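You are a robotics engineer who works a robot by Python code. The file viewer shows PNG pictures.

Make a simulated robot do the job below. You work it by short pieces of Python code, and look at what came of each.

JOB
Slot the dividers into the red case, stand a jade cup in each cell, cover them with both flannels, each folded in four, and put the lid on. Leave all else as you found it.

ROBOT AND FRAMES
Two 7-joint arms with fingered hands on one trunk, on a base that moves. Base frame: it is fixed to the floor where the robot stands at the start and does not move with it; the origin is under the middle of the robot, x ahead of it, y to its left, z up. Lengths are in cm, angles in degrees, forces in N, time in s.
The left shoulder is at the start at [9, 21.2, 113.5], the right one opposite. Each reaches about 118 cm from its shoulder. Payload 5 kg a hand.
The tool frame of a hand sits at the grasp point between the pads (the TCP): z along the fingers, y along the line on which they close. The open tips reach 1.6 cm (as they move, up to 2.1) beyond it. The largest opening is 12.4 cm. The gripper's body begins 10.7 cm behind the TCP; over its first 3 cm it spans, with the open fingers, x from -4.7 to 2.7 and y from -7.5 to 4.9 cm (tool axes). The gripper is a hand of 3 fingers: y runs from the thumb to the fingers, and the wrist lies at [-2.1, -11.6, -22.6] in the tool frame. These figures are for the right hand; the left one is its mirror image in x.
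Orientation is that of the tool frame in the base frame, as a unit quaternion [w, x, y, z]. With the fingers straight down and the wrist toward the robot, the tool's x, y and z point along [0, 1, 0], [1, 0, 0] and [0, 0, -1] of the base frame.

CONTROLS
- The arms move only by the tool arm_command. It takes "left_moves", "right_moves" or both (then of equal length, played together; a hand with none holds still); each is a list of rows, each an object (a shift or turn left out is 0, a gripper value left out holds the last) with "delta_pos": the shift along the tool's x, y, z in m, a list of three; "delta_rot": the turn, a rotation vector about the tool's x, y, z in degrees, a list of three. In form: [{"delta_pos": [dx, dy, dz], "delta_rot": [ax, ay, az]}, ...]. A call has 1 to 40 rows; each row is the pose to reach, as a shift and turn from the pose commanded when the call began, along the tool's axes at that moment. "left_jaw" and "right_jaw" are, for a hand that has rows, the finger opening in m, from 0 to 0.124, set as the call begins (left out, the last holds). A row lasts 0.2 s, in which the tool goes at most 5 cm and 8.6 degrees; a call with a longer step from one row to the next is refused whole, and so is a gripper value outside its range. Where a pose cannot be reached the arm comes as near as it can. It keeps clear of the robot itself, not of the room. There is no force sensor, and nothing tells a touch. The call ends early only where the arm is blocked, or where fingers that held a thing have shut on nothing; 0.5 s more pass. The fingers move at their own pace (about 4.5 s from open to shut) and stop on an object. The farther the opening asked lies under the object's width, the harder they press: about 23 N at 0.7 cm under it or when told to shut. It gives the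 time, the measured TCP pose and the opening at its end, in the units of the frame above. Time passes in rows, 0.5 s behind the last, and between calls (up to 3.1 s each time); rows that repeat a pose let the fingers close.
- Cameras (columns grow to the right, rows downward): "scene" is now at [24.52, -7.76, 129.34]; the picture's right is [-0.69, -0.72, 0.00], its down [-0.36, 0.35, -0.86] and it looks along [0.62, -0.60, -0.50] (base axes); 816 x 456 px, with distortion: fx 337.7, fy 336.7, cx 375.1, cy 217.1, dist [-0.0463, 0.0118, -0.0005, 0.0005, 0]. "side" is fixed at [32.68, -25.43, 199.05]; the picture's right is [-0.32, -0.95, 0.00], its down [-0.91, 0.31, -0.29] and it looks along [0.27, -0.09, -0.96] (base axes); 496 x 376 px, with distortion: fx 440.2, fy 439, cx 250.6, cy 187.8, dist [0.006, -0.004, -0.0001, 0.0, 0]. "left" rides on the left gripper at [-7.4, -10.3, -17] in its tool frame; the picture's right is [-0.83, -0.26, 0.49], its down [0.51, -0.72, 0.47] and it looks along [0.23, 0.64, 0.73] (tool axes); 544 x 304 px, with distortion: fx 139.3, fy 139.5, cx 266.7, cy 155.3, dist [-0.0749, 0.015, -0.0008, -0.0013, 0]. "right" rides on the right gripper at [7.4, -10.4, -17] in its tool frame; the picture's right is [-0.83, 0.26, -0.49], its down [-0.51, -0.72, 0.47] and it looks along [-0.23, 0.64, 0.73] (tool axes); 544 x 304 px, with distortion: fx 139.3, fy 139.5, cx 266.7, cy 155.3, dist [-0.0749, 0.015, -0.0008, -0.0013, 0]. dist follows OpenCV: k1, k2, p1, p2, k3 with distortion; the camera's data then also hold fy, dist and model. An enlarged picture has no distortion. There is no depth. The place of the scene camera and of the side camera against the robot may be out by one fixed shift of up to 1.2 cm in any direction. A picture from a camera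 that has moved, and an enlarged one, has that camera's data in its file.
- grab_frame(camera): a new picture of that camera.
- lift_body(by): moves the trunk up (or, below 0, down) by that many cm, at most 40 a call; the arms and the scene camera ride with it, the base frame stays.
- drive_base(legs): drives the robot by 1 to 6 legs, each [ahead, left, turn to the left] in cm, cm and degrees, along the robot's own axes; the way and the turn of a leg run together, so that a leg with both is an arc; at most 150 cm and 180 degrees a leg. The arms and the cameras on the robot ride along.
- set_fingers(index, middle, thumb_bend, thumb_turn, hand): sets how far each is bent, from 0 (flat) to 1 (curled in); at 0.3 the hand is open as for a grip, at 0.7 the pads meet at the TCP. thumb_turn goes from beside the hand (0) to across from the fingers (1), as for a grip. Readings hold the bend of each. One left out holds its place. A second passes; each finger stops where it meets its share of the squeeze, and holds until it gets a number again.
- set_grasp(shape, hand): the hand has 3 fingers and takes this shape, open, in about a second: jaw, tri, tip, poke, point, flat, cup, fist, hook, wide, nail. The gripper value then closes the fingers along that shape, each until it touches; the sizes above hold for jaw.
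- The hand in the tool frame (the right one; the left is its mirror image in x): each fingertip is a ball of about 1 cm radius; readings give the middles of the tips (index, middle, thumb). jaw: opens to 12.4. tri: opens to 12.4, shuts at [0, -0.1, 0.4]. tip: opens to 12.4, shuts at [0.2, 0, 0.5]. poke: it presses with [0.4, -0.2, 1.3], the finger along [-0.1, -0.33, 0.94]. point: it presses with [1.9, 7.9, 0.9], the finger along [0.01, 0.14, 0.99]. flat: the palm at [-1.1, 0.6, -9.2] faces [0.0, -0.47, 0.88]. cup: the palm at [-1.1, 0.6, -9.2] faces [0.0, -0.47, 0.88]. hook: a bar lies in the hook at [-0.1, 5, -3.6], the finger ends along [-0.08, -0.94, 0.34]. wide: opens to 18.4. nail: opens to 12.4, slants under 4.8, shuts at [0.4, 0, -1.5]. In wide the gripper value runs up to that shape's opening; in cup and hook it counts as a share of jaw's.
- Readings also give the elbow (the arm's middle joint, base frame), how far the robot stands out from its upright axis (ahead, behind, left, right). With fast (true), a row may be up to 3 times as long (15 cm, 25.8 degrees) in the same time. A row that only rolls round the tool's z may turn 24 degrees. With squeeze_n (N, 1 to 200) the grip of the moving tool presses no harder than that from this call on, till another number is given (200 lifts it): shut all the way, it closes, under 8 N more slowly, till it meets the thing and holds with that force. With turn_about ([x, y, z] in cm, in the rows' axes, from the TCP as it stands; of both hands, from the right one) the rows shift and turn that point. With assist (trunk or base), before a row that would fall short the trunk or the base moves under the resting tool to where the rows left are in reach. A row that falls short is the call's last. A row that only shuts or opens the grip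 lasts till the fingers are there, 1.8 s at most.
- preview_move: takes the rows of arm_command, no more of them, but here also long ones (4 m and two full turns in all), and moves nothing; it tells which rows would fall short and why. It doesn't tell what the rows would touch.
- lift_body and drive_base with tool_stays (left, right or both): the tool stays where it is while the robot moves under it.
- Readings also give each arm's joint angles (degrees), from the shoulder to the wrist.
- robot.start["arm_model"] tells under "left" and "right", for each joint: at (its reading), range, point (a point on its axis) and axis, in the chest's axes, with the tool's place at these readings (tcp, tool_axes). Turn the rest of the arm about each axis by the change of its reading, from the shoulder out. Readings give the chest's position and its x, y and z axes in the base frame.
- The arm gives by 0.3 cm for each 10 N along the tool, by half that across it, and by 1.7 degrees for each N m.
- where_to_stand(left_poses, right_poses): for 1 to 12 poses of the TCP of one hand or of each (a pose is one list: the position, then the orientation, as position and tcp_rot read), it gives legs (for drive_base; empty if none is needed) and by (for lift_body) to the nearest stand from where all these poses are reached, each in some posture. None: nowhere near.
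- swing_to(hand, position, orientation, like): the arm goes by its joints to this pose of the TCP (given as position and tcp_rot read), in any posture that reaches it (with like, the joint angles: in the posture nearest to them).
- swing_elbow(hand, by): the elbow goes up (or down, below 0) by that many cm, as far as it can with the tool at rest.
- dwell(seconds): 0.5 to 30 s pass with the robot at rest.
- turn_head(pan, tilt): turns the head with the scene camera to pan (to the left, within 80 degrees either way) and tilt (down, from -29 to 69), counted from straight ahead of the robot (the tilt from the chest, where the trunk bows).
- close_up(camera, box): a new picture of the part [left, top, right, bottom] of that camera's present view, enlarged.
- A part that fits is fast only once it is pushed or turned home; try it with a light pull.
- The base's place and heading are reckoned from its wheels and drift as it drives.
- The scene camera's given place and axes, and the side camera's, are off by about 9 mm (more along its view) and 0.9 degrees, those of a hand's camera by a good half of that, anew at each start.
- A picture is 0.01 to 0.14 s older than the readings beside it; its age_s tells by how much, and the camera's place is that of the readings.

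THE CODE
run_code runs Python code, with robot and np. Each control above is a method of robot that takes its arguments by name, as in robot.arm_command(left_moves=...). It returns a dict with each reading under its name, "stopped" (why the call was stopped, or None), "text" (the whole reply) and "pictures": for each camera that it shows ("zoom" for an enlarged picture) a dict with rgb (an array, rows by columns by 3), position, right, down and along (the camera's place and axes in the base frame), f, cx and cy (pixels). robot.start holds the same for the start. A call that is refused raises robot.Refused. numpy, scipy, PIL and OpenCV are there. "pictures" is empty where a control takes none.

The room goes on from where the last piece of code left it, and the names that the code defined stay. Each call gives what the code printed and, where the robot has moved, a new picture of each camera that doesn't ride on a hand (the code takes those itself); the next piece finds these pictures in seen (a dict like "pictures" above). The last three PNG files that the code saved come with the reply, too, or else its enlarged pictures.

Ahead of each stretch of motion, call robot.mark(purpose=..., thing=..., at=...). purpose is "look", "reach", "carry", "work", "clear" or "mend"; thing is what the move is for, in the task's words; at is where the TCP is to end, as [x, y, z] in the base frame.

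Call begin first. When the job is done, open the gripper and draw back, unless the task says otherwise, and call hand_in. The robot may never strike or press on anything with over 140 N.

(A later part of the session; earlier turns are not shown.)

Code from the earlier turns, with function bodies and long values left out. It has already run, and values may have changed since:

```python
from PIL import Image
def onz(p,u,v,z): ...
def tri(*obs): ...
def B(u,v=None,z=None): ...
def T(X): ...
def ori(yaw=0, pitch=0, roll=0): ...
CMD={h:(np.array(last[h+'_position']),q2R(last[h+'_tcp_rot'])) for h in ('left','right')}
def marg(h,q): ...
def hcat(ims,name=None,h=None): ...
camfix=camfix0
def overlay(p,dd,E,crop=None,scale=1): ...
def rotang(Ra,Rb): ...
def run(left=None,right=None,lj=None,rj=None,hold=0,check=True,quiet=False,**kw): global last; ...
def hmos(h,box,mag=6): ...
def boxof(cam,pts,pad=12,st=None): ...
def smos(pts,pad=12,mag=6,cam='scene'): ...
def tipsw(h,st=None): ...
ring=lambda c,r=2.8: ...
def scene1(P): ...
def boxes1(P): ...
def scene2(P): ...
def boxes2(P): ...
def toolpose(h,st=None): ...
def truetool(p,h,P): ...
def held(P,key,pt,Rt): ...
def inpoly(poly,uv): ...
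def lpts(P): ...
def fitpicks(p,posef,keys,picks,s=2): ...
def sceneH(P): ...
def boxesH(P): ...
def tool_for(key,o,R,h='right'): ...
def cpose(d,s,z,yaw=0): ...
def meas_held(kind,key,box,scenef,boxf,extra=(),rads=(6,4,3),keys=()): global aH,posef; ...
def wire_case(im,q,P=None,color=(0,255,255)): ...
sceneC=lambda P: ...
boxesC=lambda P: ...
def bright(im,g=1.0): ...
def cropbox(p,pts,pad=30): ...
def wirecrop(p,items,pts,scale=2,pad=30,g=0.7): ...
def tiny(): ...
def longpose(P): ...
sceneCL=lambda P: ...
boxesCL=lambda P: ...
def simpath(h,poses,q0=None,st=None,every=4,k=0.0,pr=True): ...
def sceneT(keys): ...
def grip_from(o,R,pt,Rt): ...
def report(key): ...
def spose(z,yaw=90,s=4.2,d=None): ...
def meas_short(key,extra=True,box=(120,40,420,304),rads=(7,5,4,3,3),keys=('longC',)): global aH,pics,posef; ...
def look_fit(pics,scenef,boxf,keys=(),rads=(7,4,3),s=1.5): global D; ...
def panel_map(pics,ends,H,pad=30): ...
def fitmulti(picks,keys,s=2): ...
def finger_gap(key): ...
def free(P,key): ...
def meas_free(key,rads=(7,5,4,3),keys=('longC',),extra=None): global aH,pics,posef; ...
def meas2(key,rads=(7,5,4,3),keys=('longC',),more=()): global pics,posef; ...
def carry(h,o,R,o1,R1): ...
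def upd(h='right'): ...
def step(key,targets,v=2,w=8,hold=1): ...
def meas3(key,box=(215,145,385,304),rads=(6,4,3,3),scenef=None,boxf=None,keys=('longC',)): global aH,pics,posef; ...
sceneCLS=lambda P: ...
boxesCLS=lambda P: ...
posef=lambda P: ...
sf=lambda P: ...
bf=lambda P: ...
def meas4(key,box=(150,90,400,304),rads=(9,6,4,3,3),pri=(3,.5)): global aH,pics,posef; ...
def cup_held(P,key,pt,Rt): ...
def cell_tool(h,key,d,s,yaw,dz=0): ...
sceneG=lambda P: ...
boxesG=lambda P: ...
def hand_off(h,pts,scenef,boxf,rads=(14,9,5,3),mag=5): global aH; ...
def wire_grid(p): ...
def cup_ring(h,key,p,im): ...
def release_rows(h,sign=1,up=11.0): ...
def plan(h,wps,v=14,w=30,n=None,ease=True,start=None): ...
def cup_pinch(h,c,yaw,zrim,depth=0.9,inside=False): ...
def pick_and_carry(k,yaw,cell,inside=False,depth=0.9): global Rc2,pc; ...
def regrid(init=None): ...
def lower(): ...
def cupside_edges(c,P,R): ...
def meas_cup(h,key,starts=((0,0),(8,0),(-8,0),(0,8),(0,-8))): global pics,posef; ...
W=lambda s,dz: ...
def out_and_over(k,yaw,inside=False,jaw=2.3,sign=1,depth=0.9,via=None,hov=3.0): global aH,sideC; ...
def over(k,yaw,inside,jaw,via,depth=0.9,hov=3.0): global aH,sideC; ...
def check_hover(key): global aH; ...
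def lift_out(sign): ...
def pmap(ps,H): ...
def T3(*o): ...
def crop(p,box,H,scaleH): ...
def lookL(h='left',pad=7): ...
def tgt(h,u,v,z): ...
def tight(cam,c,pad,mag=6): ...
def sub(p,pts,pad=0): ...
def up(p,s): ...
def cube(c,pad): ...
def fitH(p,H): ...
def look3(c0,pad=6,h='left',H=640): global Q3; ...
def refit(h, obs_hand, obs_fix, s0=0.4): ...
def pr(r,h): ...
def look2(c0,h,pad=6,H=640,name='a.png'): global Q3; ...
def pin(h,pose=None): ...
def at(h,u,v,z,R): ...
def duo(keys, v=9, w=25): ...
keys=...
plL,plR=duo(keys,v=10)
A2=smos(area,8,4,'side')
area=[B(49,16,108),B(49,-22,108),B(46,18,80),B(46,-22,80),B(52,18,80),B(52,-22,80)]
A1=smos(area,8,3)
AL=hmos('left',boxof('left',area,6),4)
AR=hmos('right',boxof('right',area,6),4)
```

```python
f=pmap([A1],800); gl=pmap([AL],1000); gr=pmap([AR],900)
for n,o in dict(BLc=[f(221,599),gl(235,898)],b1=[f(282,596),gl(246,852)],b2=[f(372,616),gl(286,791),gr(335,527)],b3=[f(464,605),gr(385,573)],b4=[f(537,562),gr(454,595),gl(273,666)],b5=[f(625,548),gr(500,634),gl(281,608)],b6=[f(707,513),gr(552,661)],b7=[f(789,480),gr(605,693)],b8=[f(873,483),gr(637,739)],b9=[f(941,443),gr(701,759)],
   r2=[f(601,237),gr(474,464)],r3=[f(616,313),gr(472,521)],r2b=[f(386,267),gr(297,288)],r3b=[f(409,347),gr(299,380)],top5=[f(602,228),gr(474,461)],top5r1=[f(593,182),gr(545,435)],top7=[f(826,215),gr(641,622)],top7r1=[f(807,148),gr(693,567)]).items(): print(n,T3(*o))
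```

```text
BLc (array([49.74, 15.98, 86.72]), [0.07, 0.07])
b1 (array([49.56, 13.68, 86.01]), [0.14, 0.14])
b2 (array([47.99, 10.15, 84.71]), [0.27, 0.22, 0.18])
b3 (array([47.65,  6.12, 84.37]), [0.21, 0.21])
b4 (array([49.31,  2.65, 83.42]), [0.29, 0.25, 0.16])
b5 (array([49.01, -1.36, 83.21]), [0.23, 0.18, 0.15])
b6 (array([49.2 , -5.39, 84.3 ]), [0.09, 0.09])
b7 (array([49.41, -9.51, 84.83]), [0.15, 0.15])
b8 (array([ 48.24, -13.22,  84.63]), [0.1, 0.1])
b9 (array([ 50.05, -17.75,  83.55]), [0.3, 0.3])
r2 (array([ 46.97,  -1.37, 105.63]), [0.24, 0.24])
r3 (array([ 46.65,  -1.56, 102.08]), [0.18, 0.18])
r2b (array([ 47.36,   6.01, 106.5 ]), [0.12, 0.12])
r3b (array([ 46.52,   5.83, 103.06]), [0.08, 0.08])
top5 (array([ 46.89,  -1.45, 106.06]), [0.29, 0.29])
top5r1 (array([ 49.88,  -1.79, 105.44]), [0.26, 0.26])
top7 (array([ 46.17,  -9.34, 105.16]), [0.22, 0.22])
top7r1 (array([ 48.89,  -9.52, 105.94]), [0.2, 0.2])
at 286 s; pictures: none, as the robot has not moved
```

```python
RL_,RR_=ori(-60),ori(10)
keys=[(46,-3,104.9,90,26.7,RL_,RR_,2.0,4),(46.6,-3,103.2,90,26.8,RL_,RR_,2.0,4),(50,-3,100.2,90,26.9,RL_,RR_,2.0,5),(61.2,-3,90.6,90,26.9,RL_,RR_,2.0,6)]
plL,plR=duo(keys); o=simpath('right',plR,every=5)
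r=run(left=plL,right=plR)
def lookT(v0=-24,v1=20,u0=43,u1=64,H=760):
    global A1,A2
    area=[B(u0,v0,80),B(u0,v1,80),B(u1,v0,84),B(u1,v1,84)]
    A1=smos(area,6,3);A2=smos(area,6,4,'side')
    A1=sub(A1,area,15);A2=sub(A2,area,15)
    A1=up(A1,1500/A1['rgb'].shape[1]);A2=up(A2,1500/A2['rgb'].shape[1])
    Image.fromarray(A1['rgb']).save('a.png');Image.fromarray(A2['rgb']).save('b.png')
lookT()
```

```text
4 [ 47. -17. 106.] [ 49  48 -15 135  48 -99  33] m 9 e 0.0 elb [ 13. -47. 102.] wr [ 36. -21. 128.]
   9 [ 48. -17. 103.] [ 46  47 -16 133  45 -95  32] m 11 e 0.0 elb [ 11. -47. 101.] wr [ 37. -21. 125.]
   14 [ 53. -17.  99.] [ 47  45 -19 127  42 -91  29] m 17 e 0.0 elb [ 12. -46.  99.] wr [ 42. -21. 122.]
   19 [ 57. -17.  95.] [ 48  42 -22 119  39 -86  26] m 25 e 0.0 elb [ 13. -44.  98.] wr [ 46. -21. 118.]
   24 [ 62. -17.  92.] [ 50  39 -25 111  36 -81  22] m 33 e 0.0 elb [ 15. -42.  97.] wr [ 50. -21. 114.]
   26 [ 62. -17.  91.] [ 50  39 -25 110  36 -80  22] m 34 e 0.0 elb [ 15. -42.  97.] wr [ 51. -21. 114.]
t 291.6 None
left T [62.06 10.58 91.82] err [-0.03 -0.06 -0.04] 0.2 open 0.81 q [ 79  38 -63 101  68 -62  -5] elb [ 31.  56. 109.]
  tips [[-0.8, -0.69, -1.14], [1.34, -0.34, -5.73], [0.11, -1.98, 0.55]] [0.77, 0.93, 0.69, 1.0]
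right T [ 62.22 -17.02  91.03] err [ 0.03 -0.04  0.03] 0.2 open 0.12 q [ 50  39 -25 110  36 -80  22] elb [ 16. -42.  97.]
  tips [[0.86, -0.11, -0.3], [-1.42, -0.6, -1.18], [0.05, -1.28, 0.41]] [0.74, 0.77, 0.69, 1.0]
at 292 s; pictures: scene, side, a.png, b.png
```

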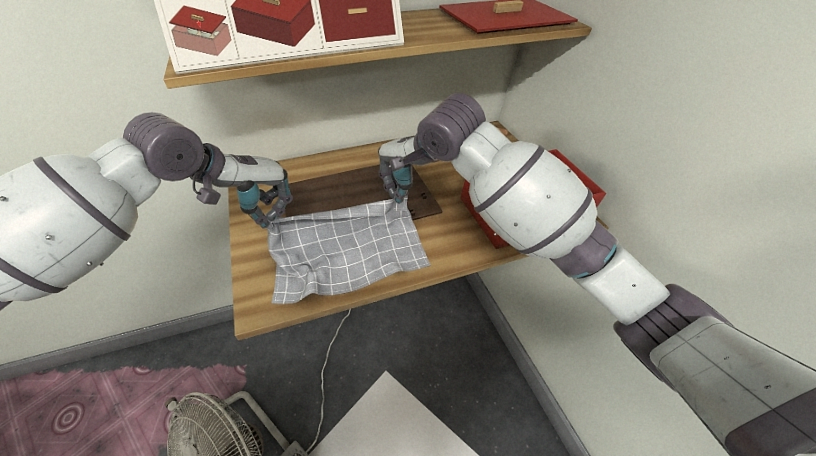

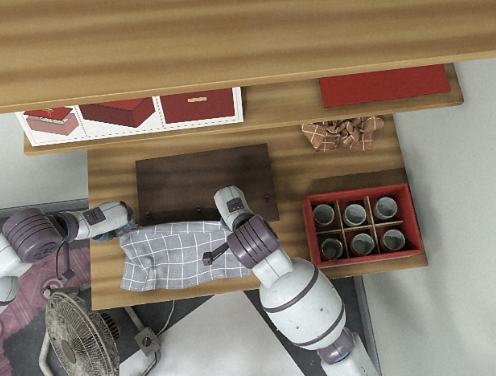

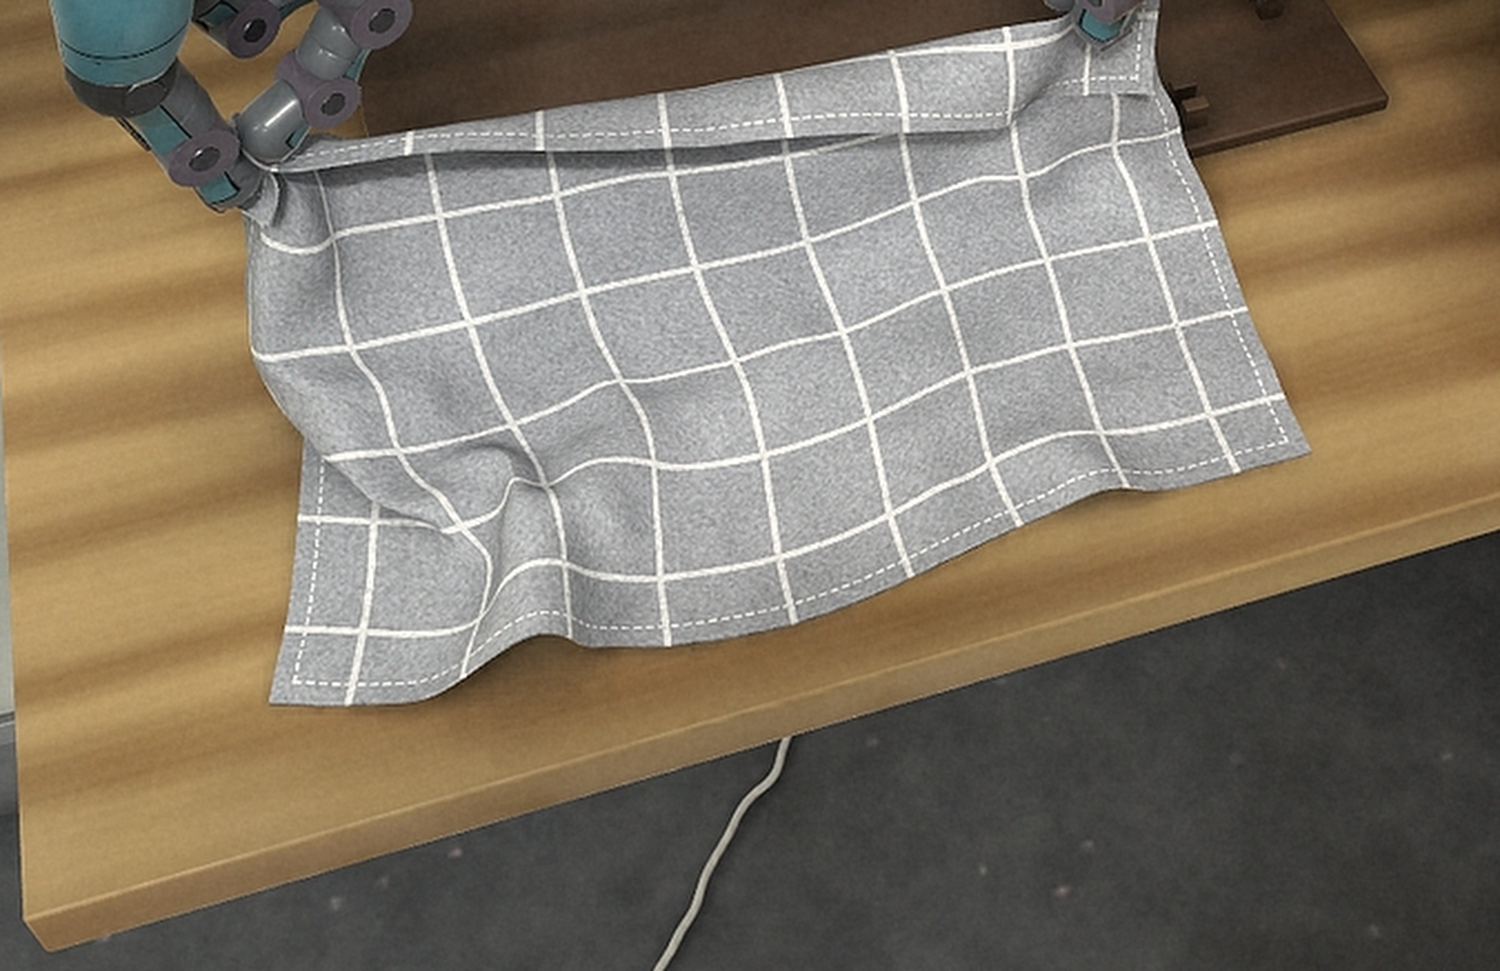

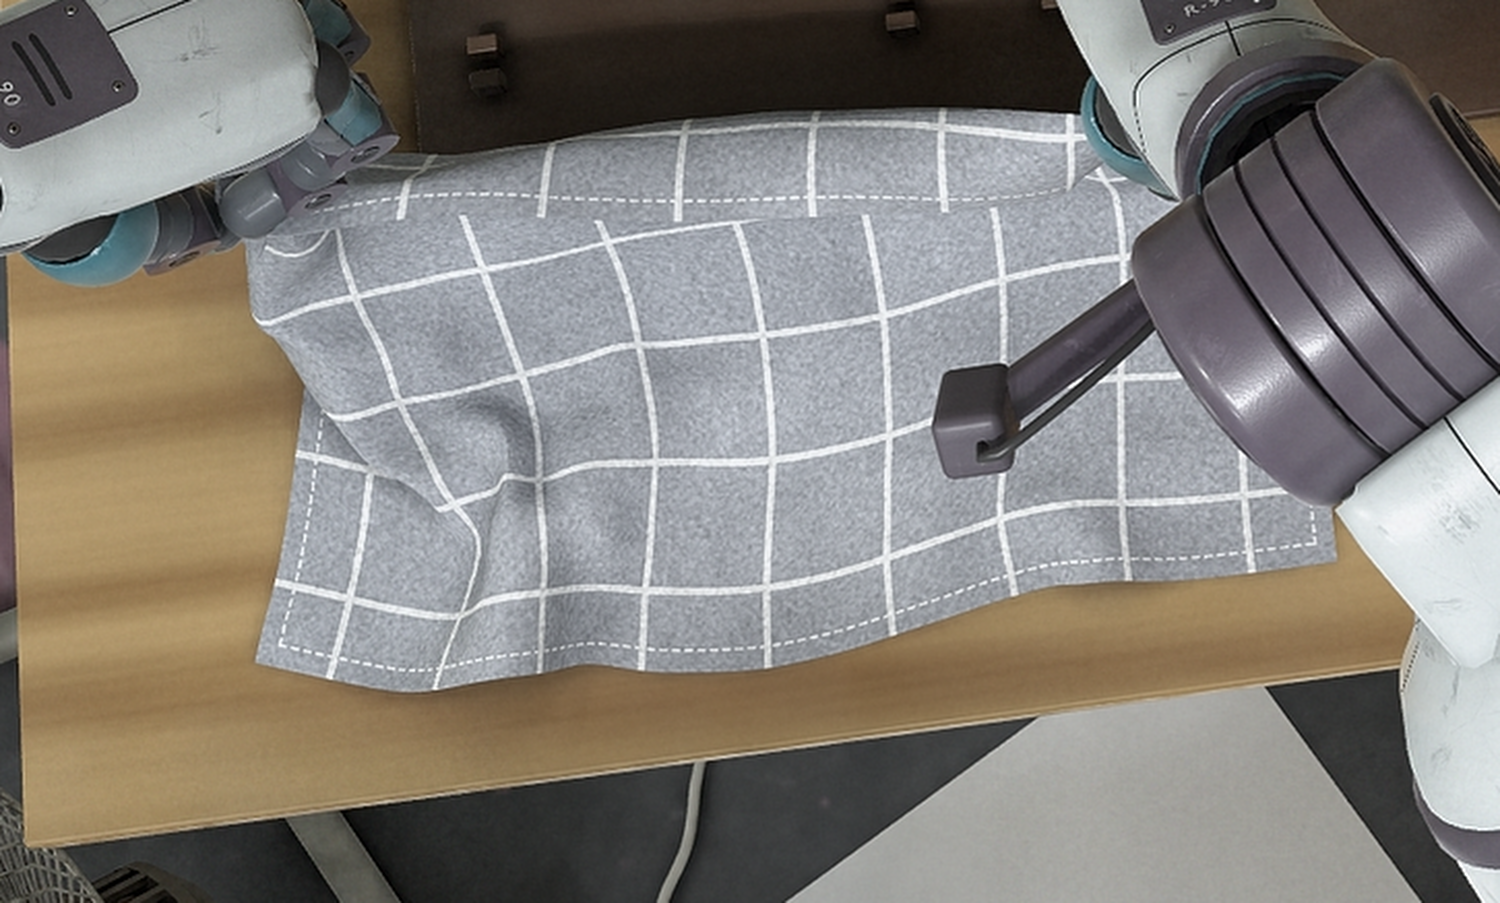

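```python
def P2(a_,b_):
    X,e=tri((camfix(A1),*a_),(camfix(A2),*b_)); return T(X).round(2),e[0]
for n,o in dict(BL=[(270,702),(256,661)],b1=[(349,704),(331,679)],b2=[(464,677),(436,689)],b3=[(570,638),(541,671)],b4=[(668,645),(642,669)],b5=[(795,622),(769,667)],b6=[(911,576),(893,634)],b7=[(1020,526),(1014,595)],b8=[(1125,487),(1128,580)],b9=[(1237,471),(1252,572)],BR=[(1311,451),(1337,561)],
  m5_2=[(764,456),(772,459)],m5_3=[(738,361),(765,335)],m9_2=[(1177,325),(1241,373)],l1=[(284,629),(275,581)],l2=[(297,518),(296,454)],m2_3=[(400,451),(401,403)],m2_4=[(352,348),(354,298)],t3=[(409,153),(401,219)],t8=[(1011,128),(1070,188)]).items(): print(n,*P2(*o))
print(pin('left'),pin('right'))
```

```text
BL [48.92 14.53 80.52] 0.02
b1 [48.04 12.18 80.6 ] 0.04
b2 [47.2   8.59 81.75] 0.02
b3 [47.31  5.2  82.12] 0.03
b4 [47.08  2.29 80.51] 0.02
b5 [46.61 -1.76 80.56] 0.02
b6 [47.13 -5.81 80.51] 0.01
b7 [47.85 -9.81 80.52] 0.01
b8 [ 47.81 -13.51  81.18] 0.02
b9 [ 47.58 -17.51  80.64] 0.0
BR [ 47.59 -20.27  80.59] 0.01
m5_2 [53.2  -2.44 80.43] 0.01
m5_3 [57.24 -2.58 80.61] 0.0
m9_2 [ 54.   -17.94  80.62] 0.01
l1 [51.37 13.81 80.54] 0.03
l2 [55.33 12.9  80.7 ] 0.04
m2_3 [56.42  9.23 81.43] 0.02
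m2_4 [59.67 10.05 83.39] 0.01
t3 [60.41  6.64 91.27] 0.01
t8 [ 59.61 -13.35  86.74] 0.05
[61.2  10.45 91.6 ] [ 61.2  -16.45  89.6 ]
at 292 s; pictures: none, as the robot has not moved
```

```python
def duo2(keys,v=6,w=25):
    out=[]
    for k in keys:
        l,r_=np.array(k[0],float),np.array(k[1],float); d=l-r_; c=(l+r_)/2
        out.append((c[0],c[1],c[2],np.degrees(np.arctan2(d[1],d[0])),np.hypot(*d[:2]),k[2],k[3],d[2])+tuple(k[4:]))
    return duo(out,v,w)
keys=[((57,10.5,91.3),(57.8,-16.4,89.5),ori(-68),ori(2)),((52.3,10.5,88.5),(54,-16.4,87.5),ori(-78),ori(-8)),((49.6,10.5,84.8),(51.8,-16.4,84.8),ori(-86),ori(-15))]
plL,plR=duo2(keys,v=5,w=15); o=simpath('right',plR,every=5);o=simpath('left',plL,every=5)
r=run(left=plL,right=plR)
lookT()
```

```text
4 [ 59. -17.  91.] [ 47  39 -24 115  31 -84  29] m 29 e 0.0 elb [ 14. -42.  96.] wr [ 48. -20. 113.]
   9 [ 56. -17.  90.] [ 42  39 -23 120  24 -88  39] m 24 e 0.0 elb [ 11. -42.  95.] wr [ 44. -18. 112.]
   14 [ 53. -17.  87.] [ 38  38 -24 123  17 -91  46] m 21 e 0.0 elb [  8. -41.  93.] wr [ 41. -17. 110.]
   17 [ 53. -17.  86.] [ 37  38 -24 123  15 -91  48] m 21 e 0.0 elb [  8. -41.  93.] wr [ 41. -16. 109.]
   4 [59. 11. 92.] [ 78  40 -64 104  72 -62 -10] m 40 e 0.0 elb [ 30.  57. 109.] wr [ 56.  22. 114.]
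   9 [54. 11. 90.] [ 76  42 -65 107  76 -62 -18] m 37 e 0.0 elb [ 28.  59. 108.] wr [ 53.  22. 112.]
   14 [51. 10. 86.] [ 74  42 -66 108  79 -61 -27] m 36 e 0.0 elb [ 27.  59. 107.] wr [ 52.  22. 109.]
   17 [50. 10. 85.] [ 73  42 -67 107  79 -60 -30] m 37 e 0.0 elb [ 27.  59. 107.] wr [ 52.  22. 108.]
t 295.7 None
left T [50.43 10.48 85.01] err [ 0.01  0.04 -0.05] 0.2 open 0.81 q [ 73  42 -67 107  79 -60 -30] elb [ 27.  59. 107.]
  tips [[-0.8, -0.69, -1.14], [1.34, -0.34, -5.73], [0.11, -1.98, 0.55]] [0.77, 0.93, 0.69, 1.0]
right T [ 52.64 -17.04  86.29] err [0.04 0.06 0.09] 0.1 open 0.13 q [ 37  38 -24 123  16 -91  48] elb [  8. -41.  93.]
  tips [[1.02, -0.12, -0.39], [-1.42, -0.6, -1.18], [0.12, -1.27, 0.41]] [0.74, 0.77, 0.69, 1.0]
at 296 s; pictures: scene, side, a.png, b.png
```

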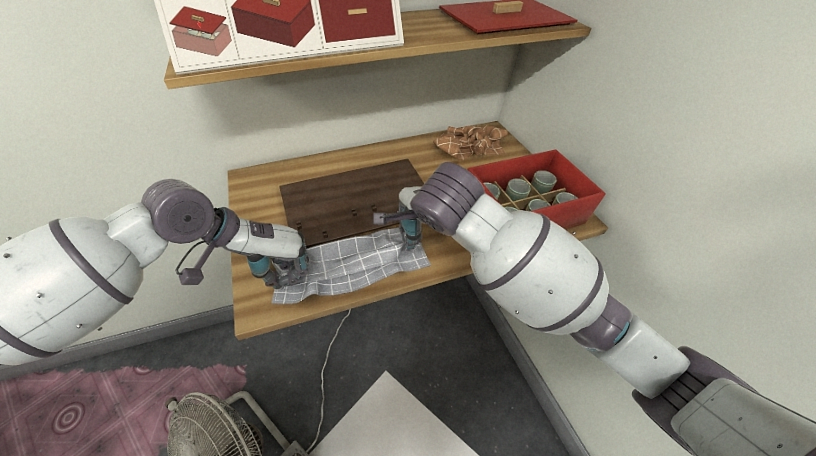

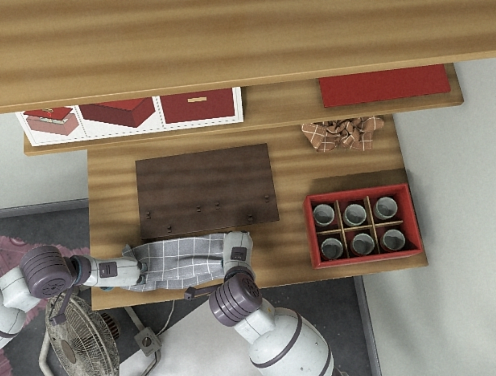

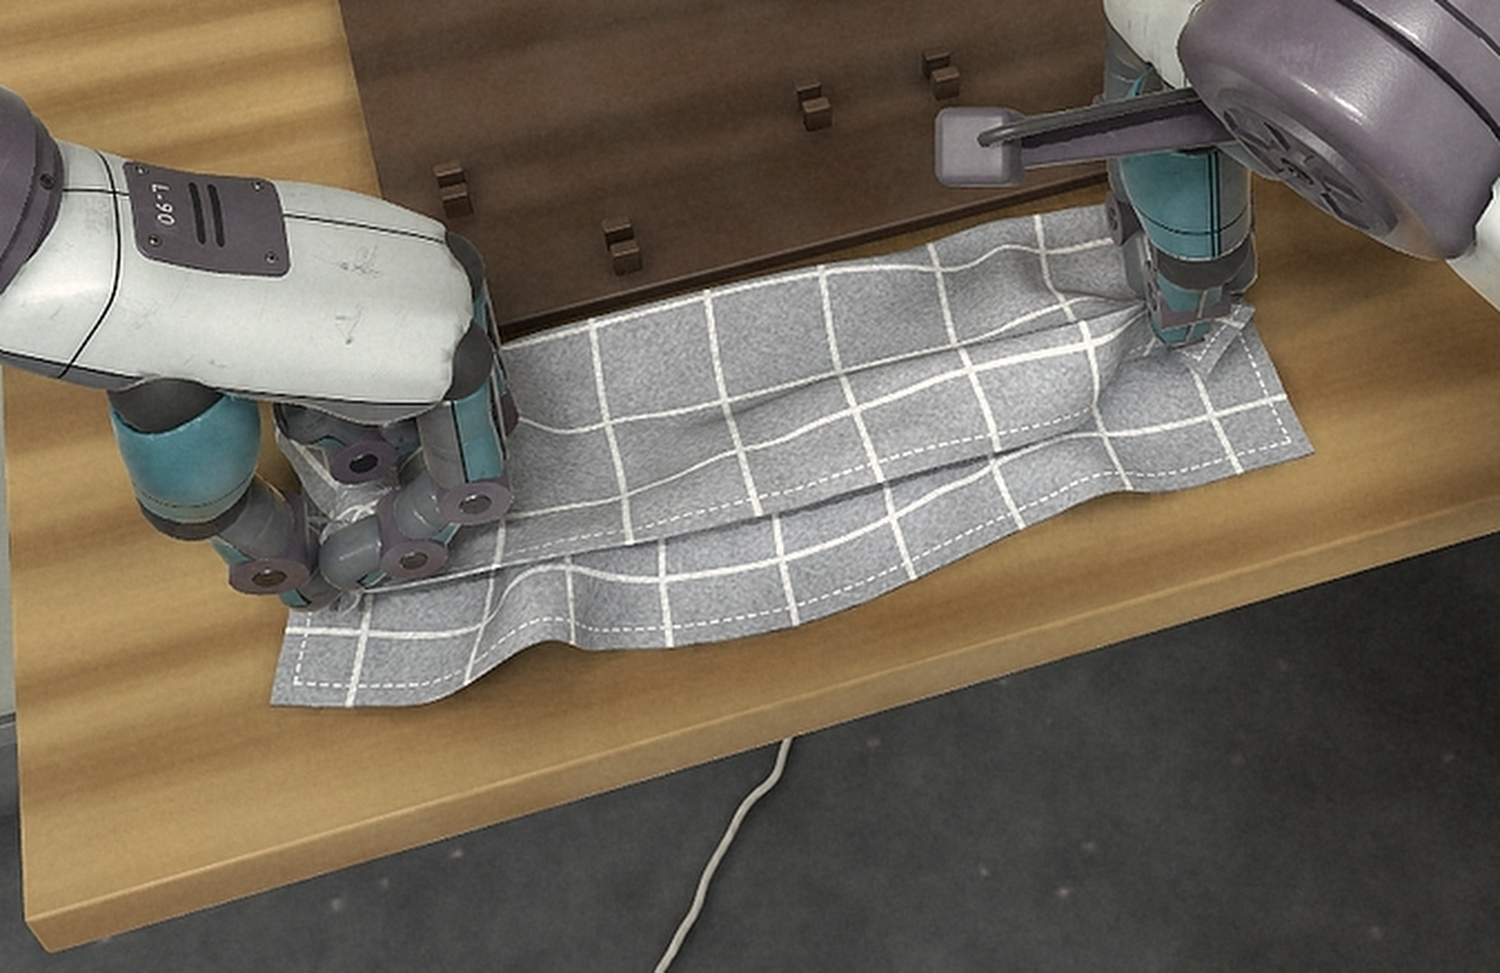

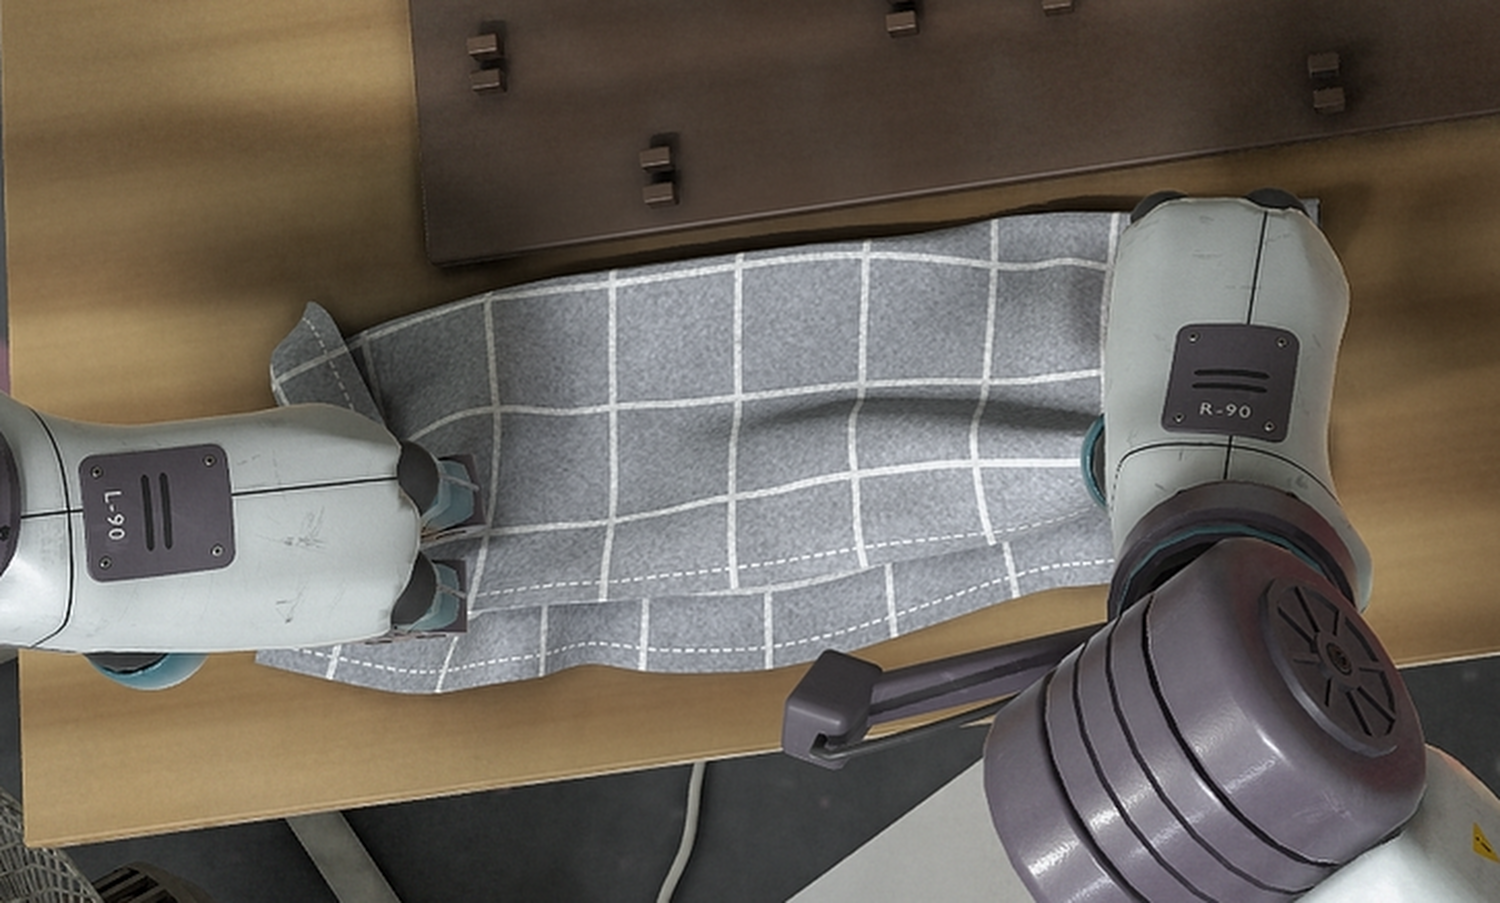

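```python
for n,o in dict(t4=[(630,542),(603,600)],t5=[(758,515),(735,588)],t6=[(883,482),(864,567)],t7=[(997,450),(992,544)],f4=[(592,322),(613,273)],f6=[(821,268),(867,243)],f7=[(931,244),(994,219)]).items(): print(n,*P2(*o))
QL=fitH(tight('left',B(53,11,82),8),700);QR=fitH(tight('right',B(52,-16,82),8),700)
hcat([QL['rgb'],QR['rgb']],'a.png')
S1=fitH(tight('scene',B(51,11,83),6),600);S2=fitH(tight('scene',B(51,-17,83),6),600)
hcat([S1['rgb'],S2['rgb']],'b.png')
```

```text
t4 [49.08  2.78 83.83] 0.02
t5 [48.95 -1.31 83.63] 0.04
t6 [49.06 -5.42 83.47] 0.02
t7 [49.31 -9.44 83.13] 0.02
f4 [59.73  2.04 81.67] 0.0
f6 [59.66 -6.3  81.65] 0.01
f7 [ 60.   -10.52  81.09] 0.05
at 296 s; pictures: a.png, b.png
```

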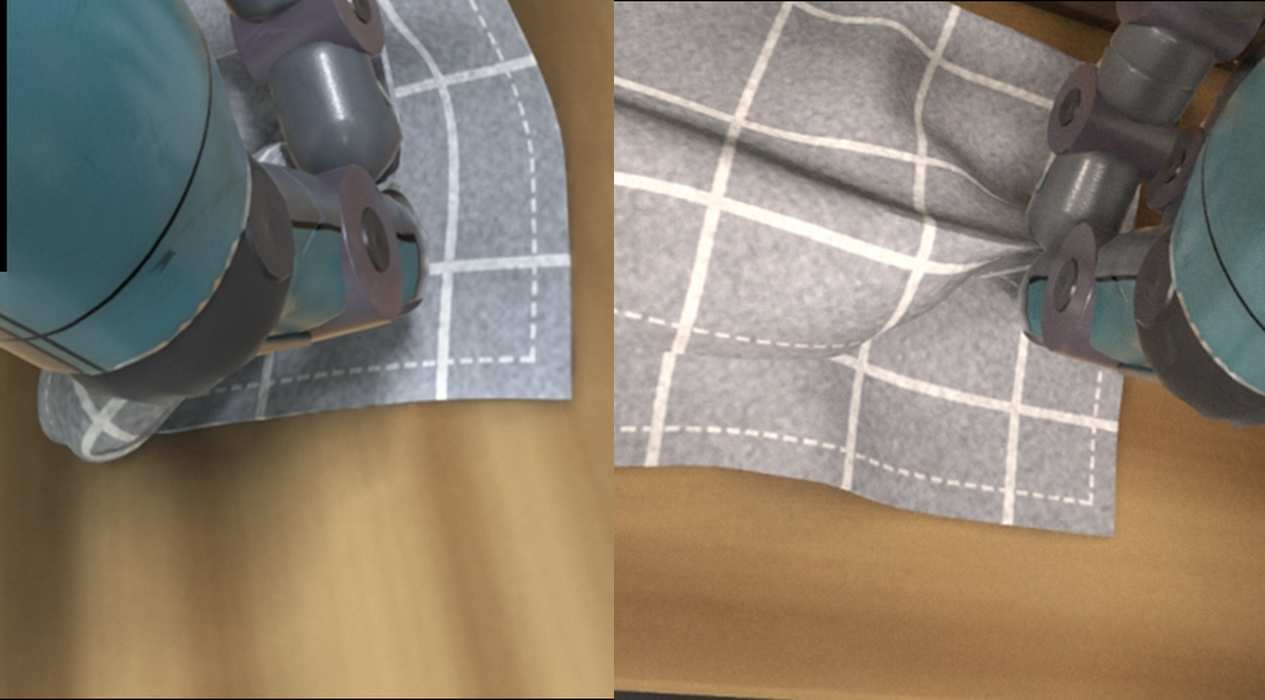

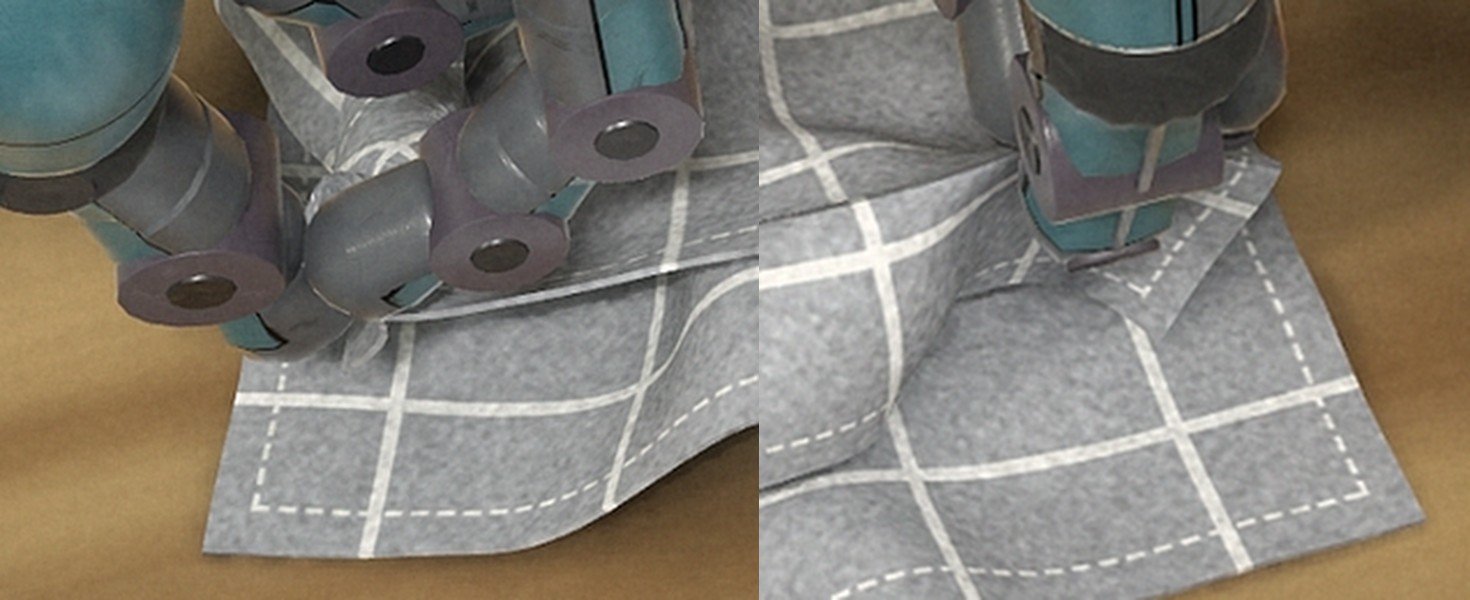

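```python
f=pmap([S1,S2],600)
for z in (80.7,81.5,82.3,83): print(z,'R tip',T(onz(*f(1160,343),z)).round(1),'R side',T(onz(*f(1280,170),z+1.5)).round(1),'L tip',T(onz(*f(352,372),z)).round(1))
print(T(tipsw('left')).round(1),T(tipsw('right')).round(1))
q1=fitH(tight('left',B(52,-17,83),5),600); q2=fitH(tight('right',B(51,11,83),6),600)
hcat([q1['rgb'],q2['rgb']],'a.png')
```

```text
80.7 R tip [ 51.5 -17.9  80.7] R side [ 52.8 -20.2  82.2] L tip [51.2 12.  80.7]
81.5 R tip [ 50.9 -17.6  81.5] R side [ 52.3 -19.9  83. ] L tip [50.7 11.9 81.5]
82.3 R tip [ 50.4 -17.3  82.3] R side [ 51.7 -19.5  83.8] L tip [50.2 11.8 82.3]
83 R tip [ 50.  -17.1  83. ] R side [ 51.2 -19.2  84.5] L tip [49.7 11.8 83. ]
[[49.3 10.9 86.2]
 [51.4 10.7 90.8]
 [50.1 12.3 84.5]] [[ 52.3 -15.8  86.2]
 [ 51.2 -18.   87. ]
 [ 50.9 -16.4  85.4]]
at 296 s; pictures: a.png
```

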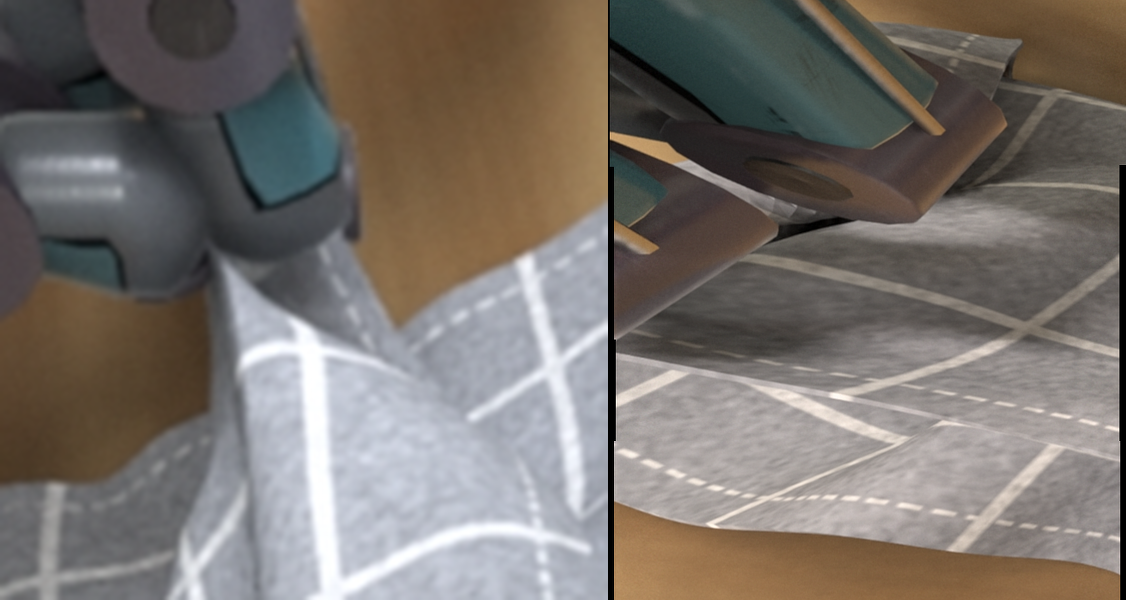

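```python
RL_=ori(-88);RR_=ori(-15)
keys=[((48.9,9.9,84.9),(50.6,-17.1,85.3),RL_,RR_),((48.2,9.2,84.6),(49.4,-17.9,84.8),RL_,RR_),((48.1,9.3,84.4),(49.5,-17.8,83.9),RL_,RR_),((48.2,10.6,84.0),(50.7,-16.7,81.7),RL_,RR_)]
plL,plR=duo2(keys,v=3,w=15)
r=run(left=plL,right=plR)
lookT()
S1=fitH(tight('scene',B(50,11,82),6),600);S2=fitH(tight('scene',B(50,-17,82),6),600)
hcat([S1['rgb'],S2['rgb']],'c.png')
```

```text
t 299.1 None
left T [49.05 10.52 84.25] err [ 0.04 -0.   -0.01] 0.2 open 0.81 q [ 72  43 -68 108  80 -60 -32] elb [ 26.  59. 107.]
  tips [[-0.8, -0.69, -1.14], [1.34, -0.34, -5.73], [0.11, -1.98, 0.55]] [0.77, 0.93, 0.69, 1.0]
right T [ 51.56 -17.36  83.18] err [0.05 0.04 0.08] 0.1 open 0.14 q [ 33  38 -24 122  14 -87  49] elb [  5. -41.  92.]
  tips [[0.97, -0.11, -0.48], [-1.42, -0.6, -1.18], [0.11, -1.25, 0.44]] [0.74, 0.77, 0.69, 1.0]
at 300 s; pictures: scene, side, a.png, b.png, c.png
```

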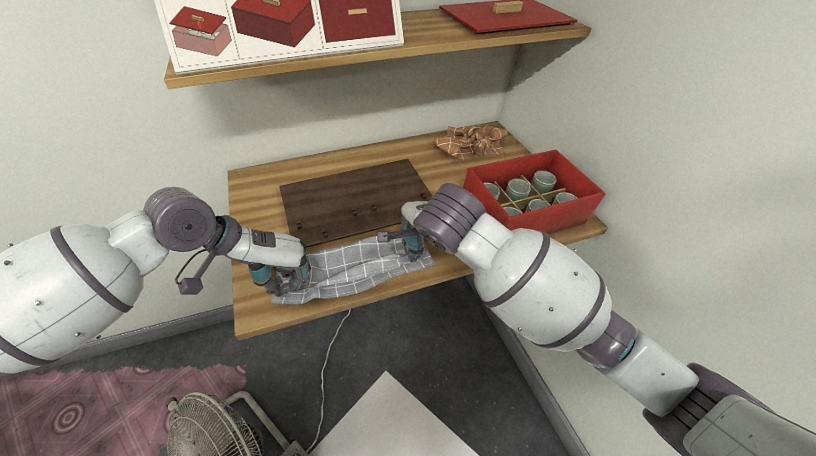

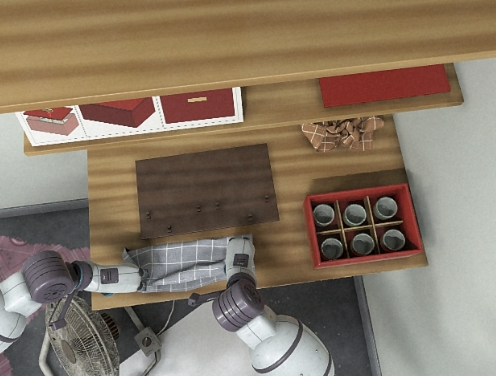

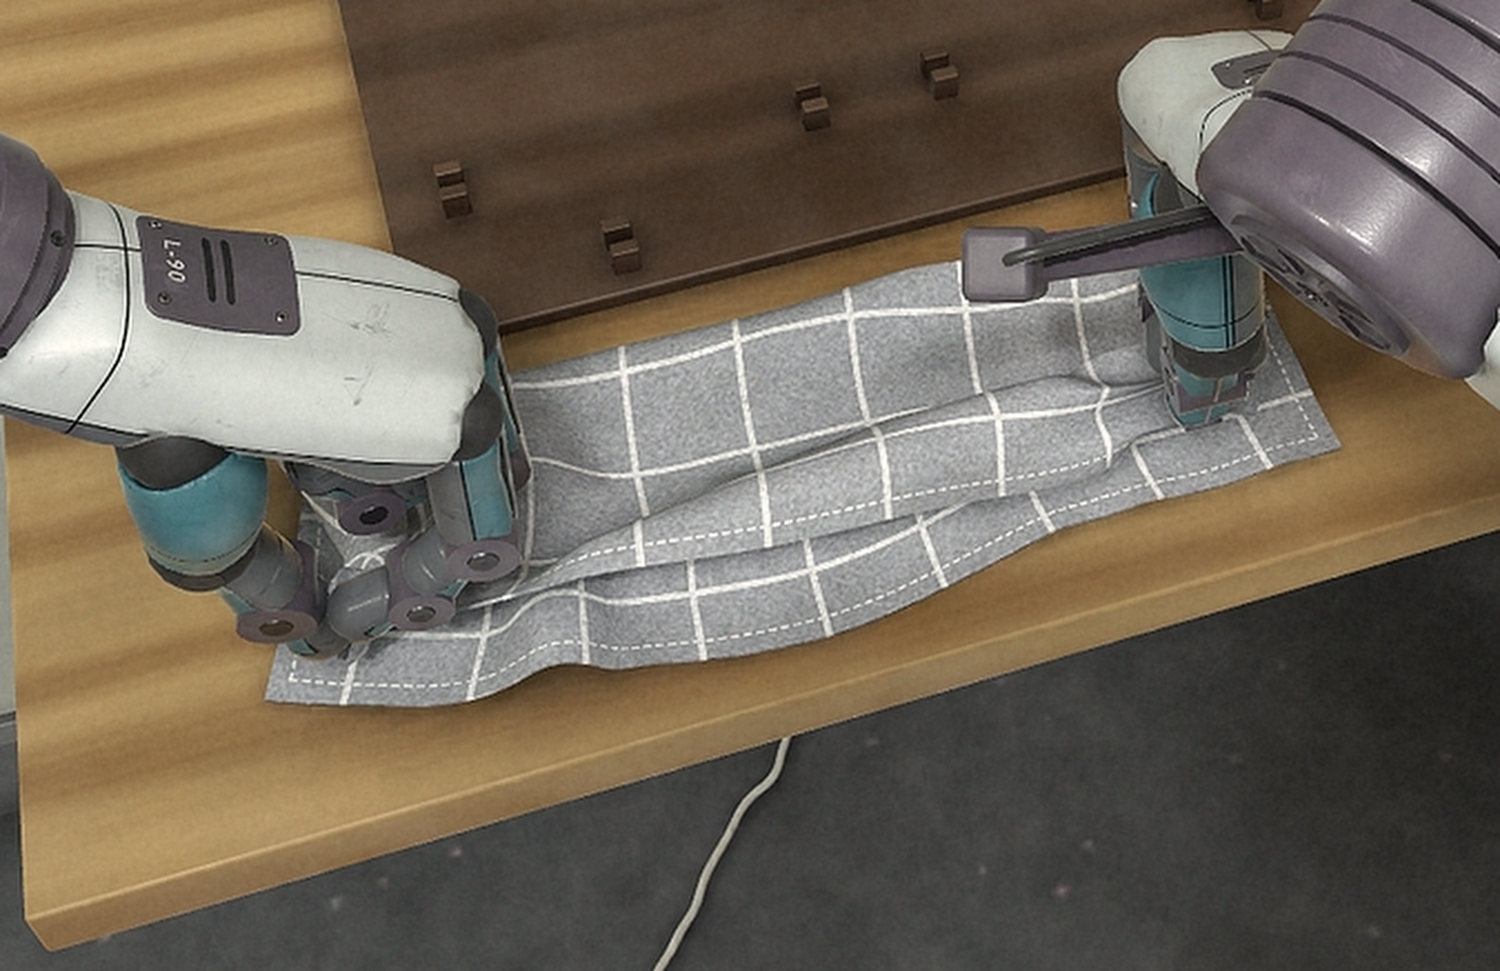

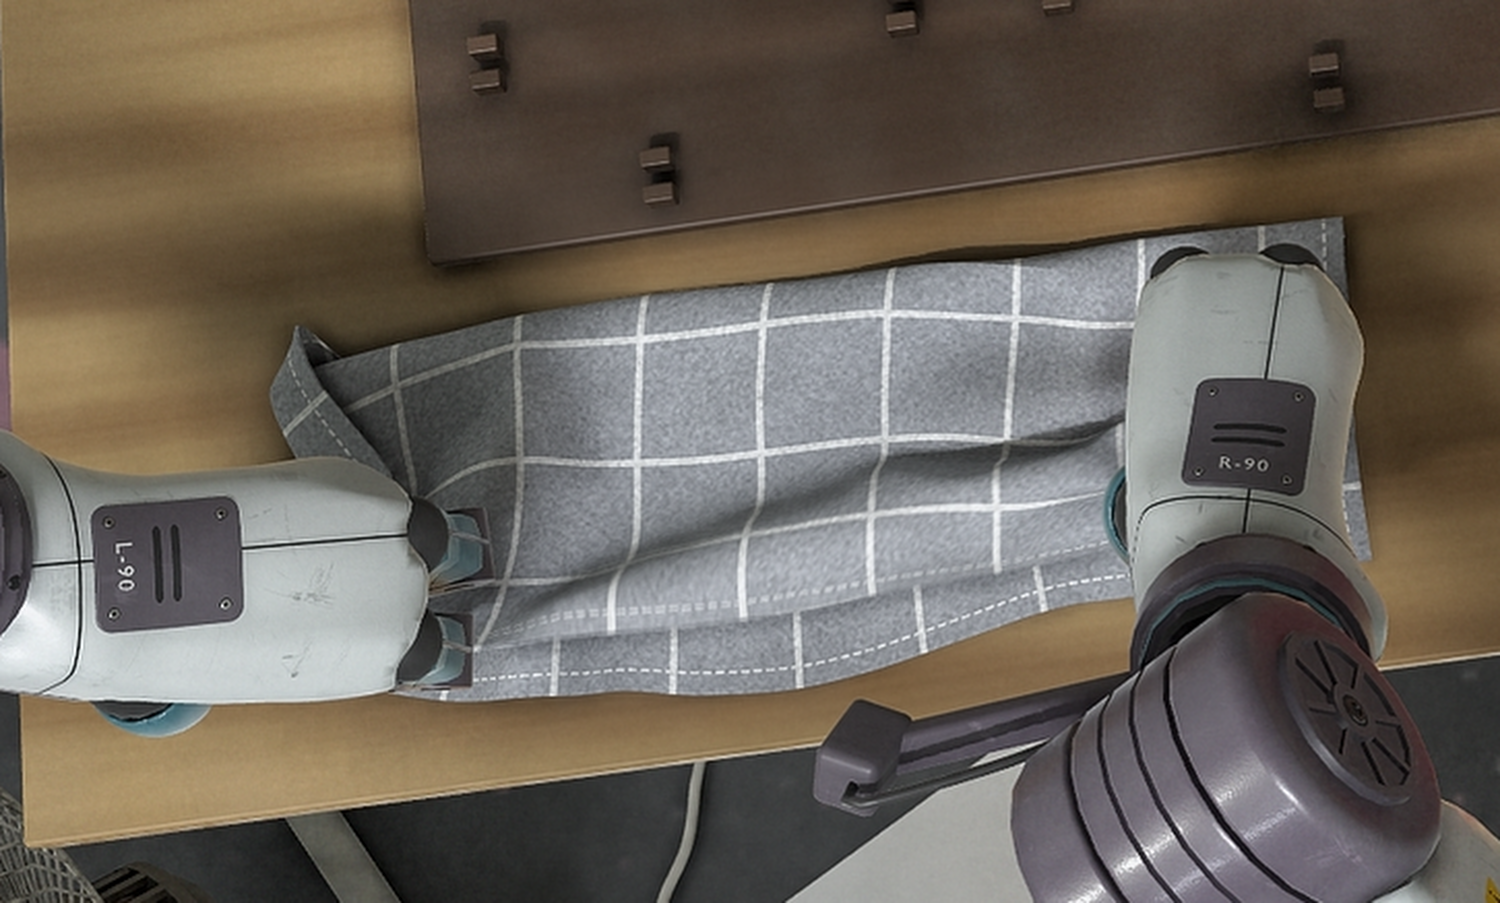

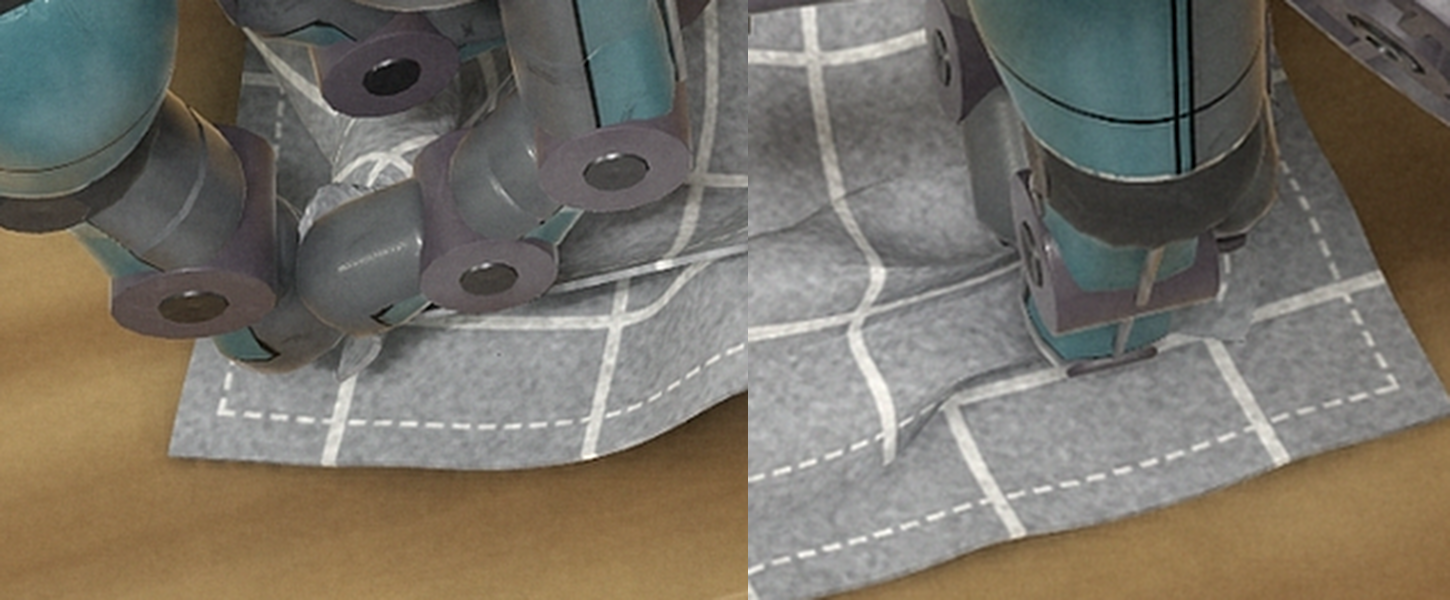

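```python
robot.mark(purpose='clear',thing='grey flannel',at=[float(x) for x in B(51,-17,88)])
r=robot.set_fingers(thumb_bend=0.56,index=0.66,middle=0.66,hand='right'); last=r; pr(r,'right')
plL=plan('left',[at('left',48.4,12.0,83.6,RL_)+(3,),at('left',48.6,11.9,82.9,RL_)+(3,),at('left',48.9,10.8,82.3,RL_)+(3,)])
plR=plan('right',[(CMD['right'][0]+B(0,0,2.5),RR_,4),(CMD['right'][0]+B(1,-1,7),ori(5),6)],n=len(plL))
r=run(left=plL,right=plR)
S1=fitH(tight('scene',B(50,11,82),6),600)
r=robot.set_fingers(thumb_bend=0.5,index=0.7,hand='left'); last=r; pr(r,'left')
S2=fitH(tight('scene',B(50,11,82),6),600)
lookT()
hcat([S1['rgb'],S2['rgb']],'c.png')
```

```text
301.1 [ 51.56 -17.38  83.18] 3.41 [0.66, 0.66, 0.58, 1.0] [[0.98, 1.58, 0.47], [-1.51, 1.56, 0.54], [0.05, -3.29, 0.39]]
t 303.5 None
left T [49.72 10.73 82.52] err [ 0.    0.01 -0.04] 0.2 open 0.81 q [ 71  42 -68 106  80 -59 -34] elb [ 26.  59. 106.]
  tips [[-0.85, -0.67, -1.18], [1.34, -0.34, -5.73], [0.11, -1.98, 0.55]] [0.77, 0.93, 0.69, 1.0]
right T [ 52.59 -18.37  90.16] err [0.08 0.03 0.06] 0.3 open 3.45 q [ 39  45 -21 124  33 -82  32] elb [  8. -46.  97.]
  tips [[0.93, 1.63, 0.52], [-1.51, 1.56, 0.54], [0.05, -3.29, 0.39]] [0.66, 0.66, 0.58, 1.0]
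304.8 [49.71 10.72 82.52] 2.83 [0.74, 0.93, 0.58, 1.0] [[-0.87, -0.15, -0.22], [1.34, -0.34, -5.73], [0.21, -4.17, 0.38]]
at 305 s; pictures: scene, side, a.png, b.png, c.png
```

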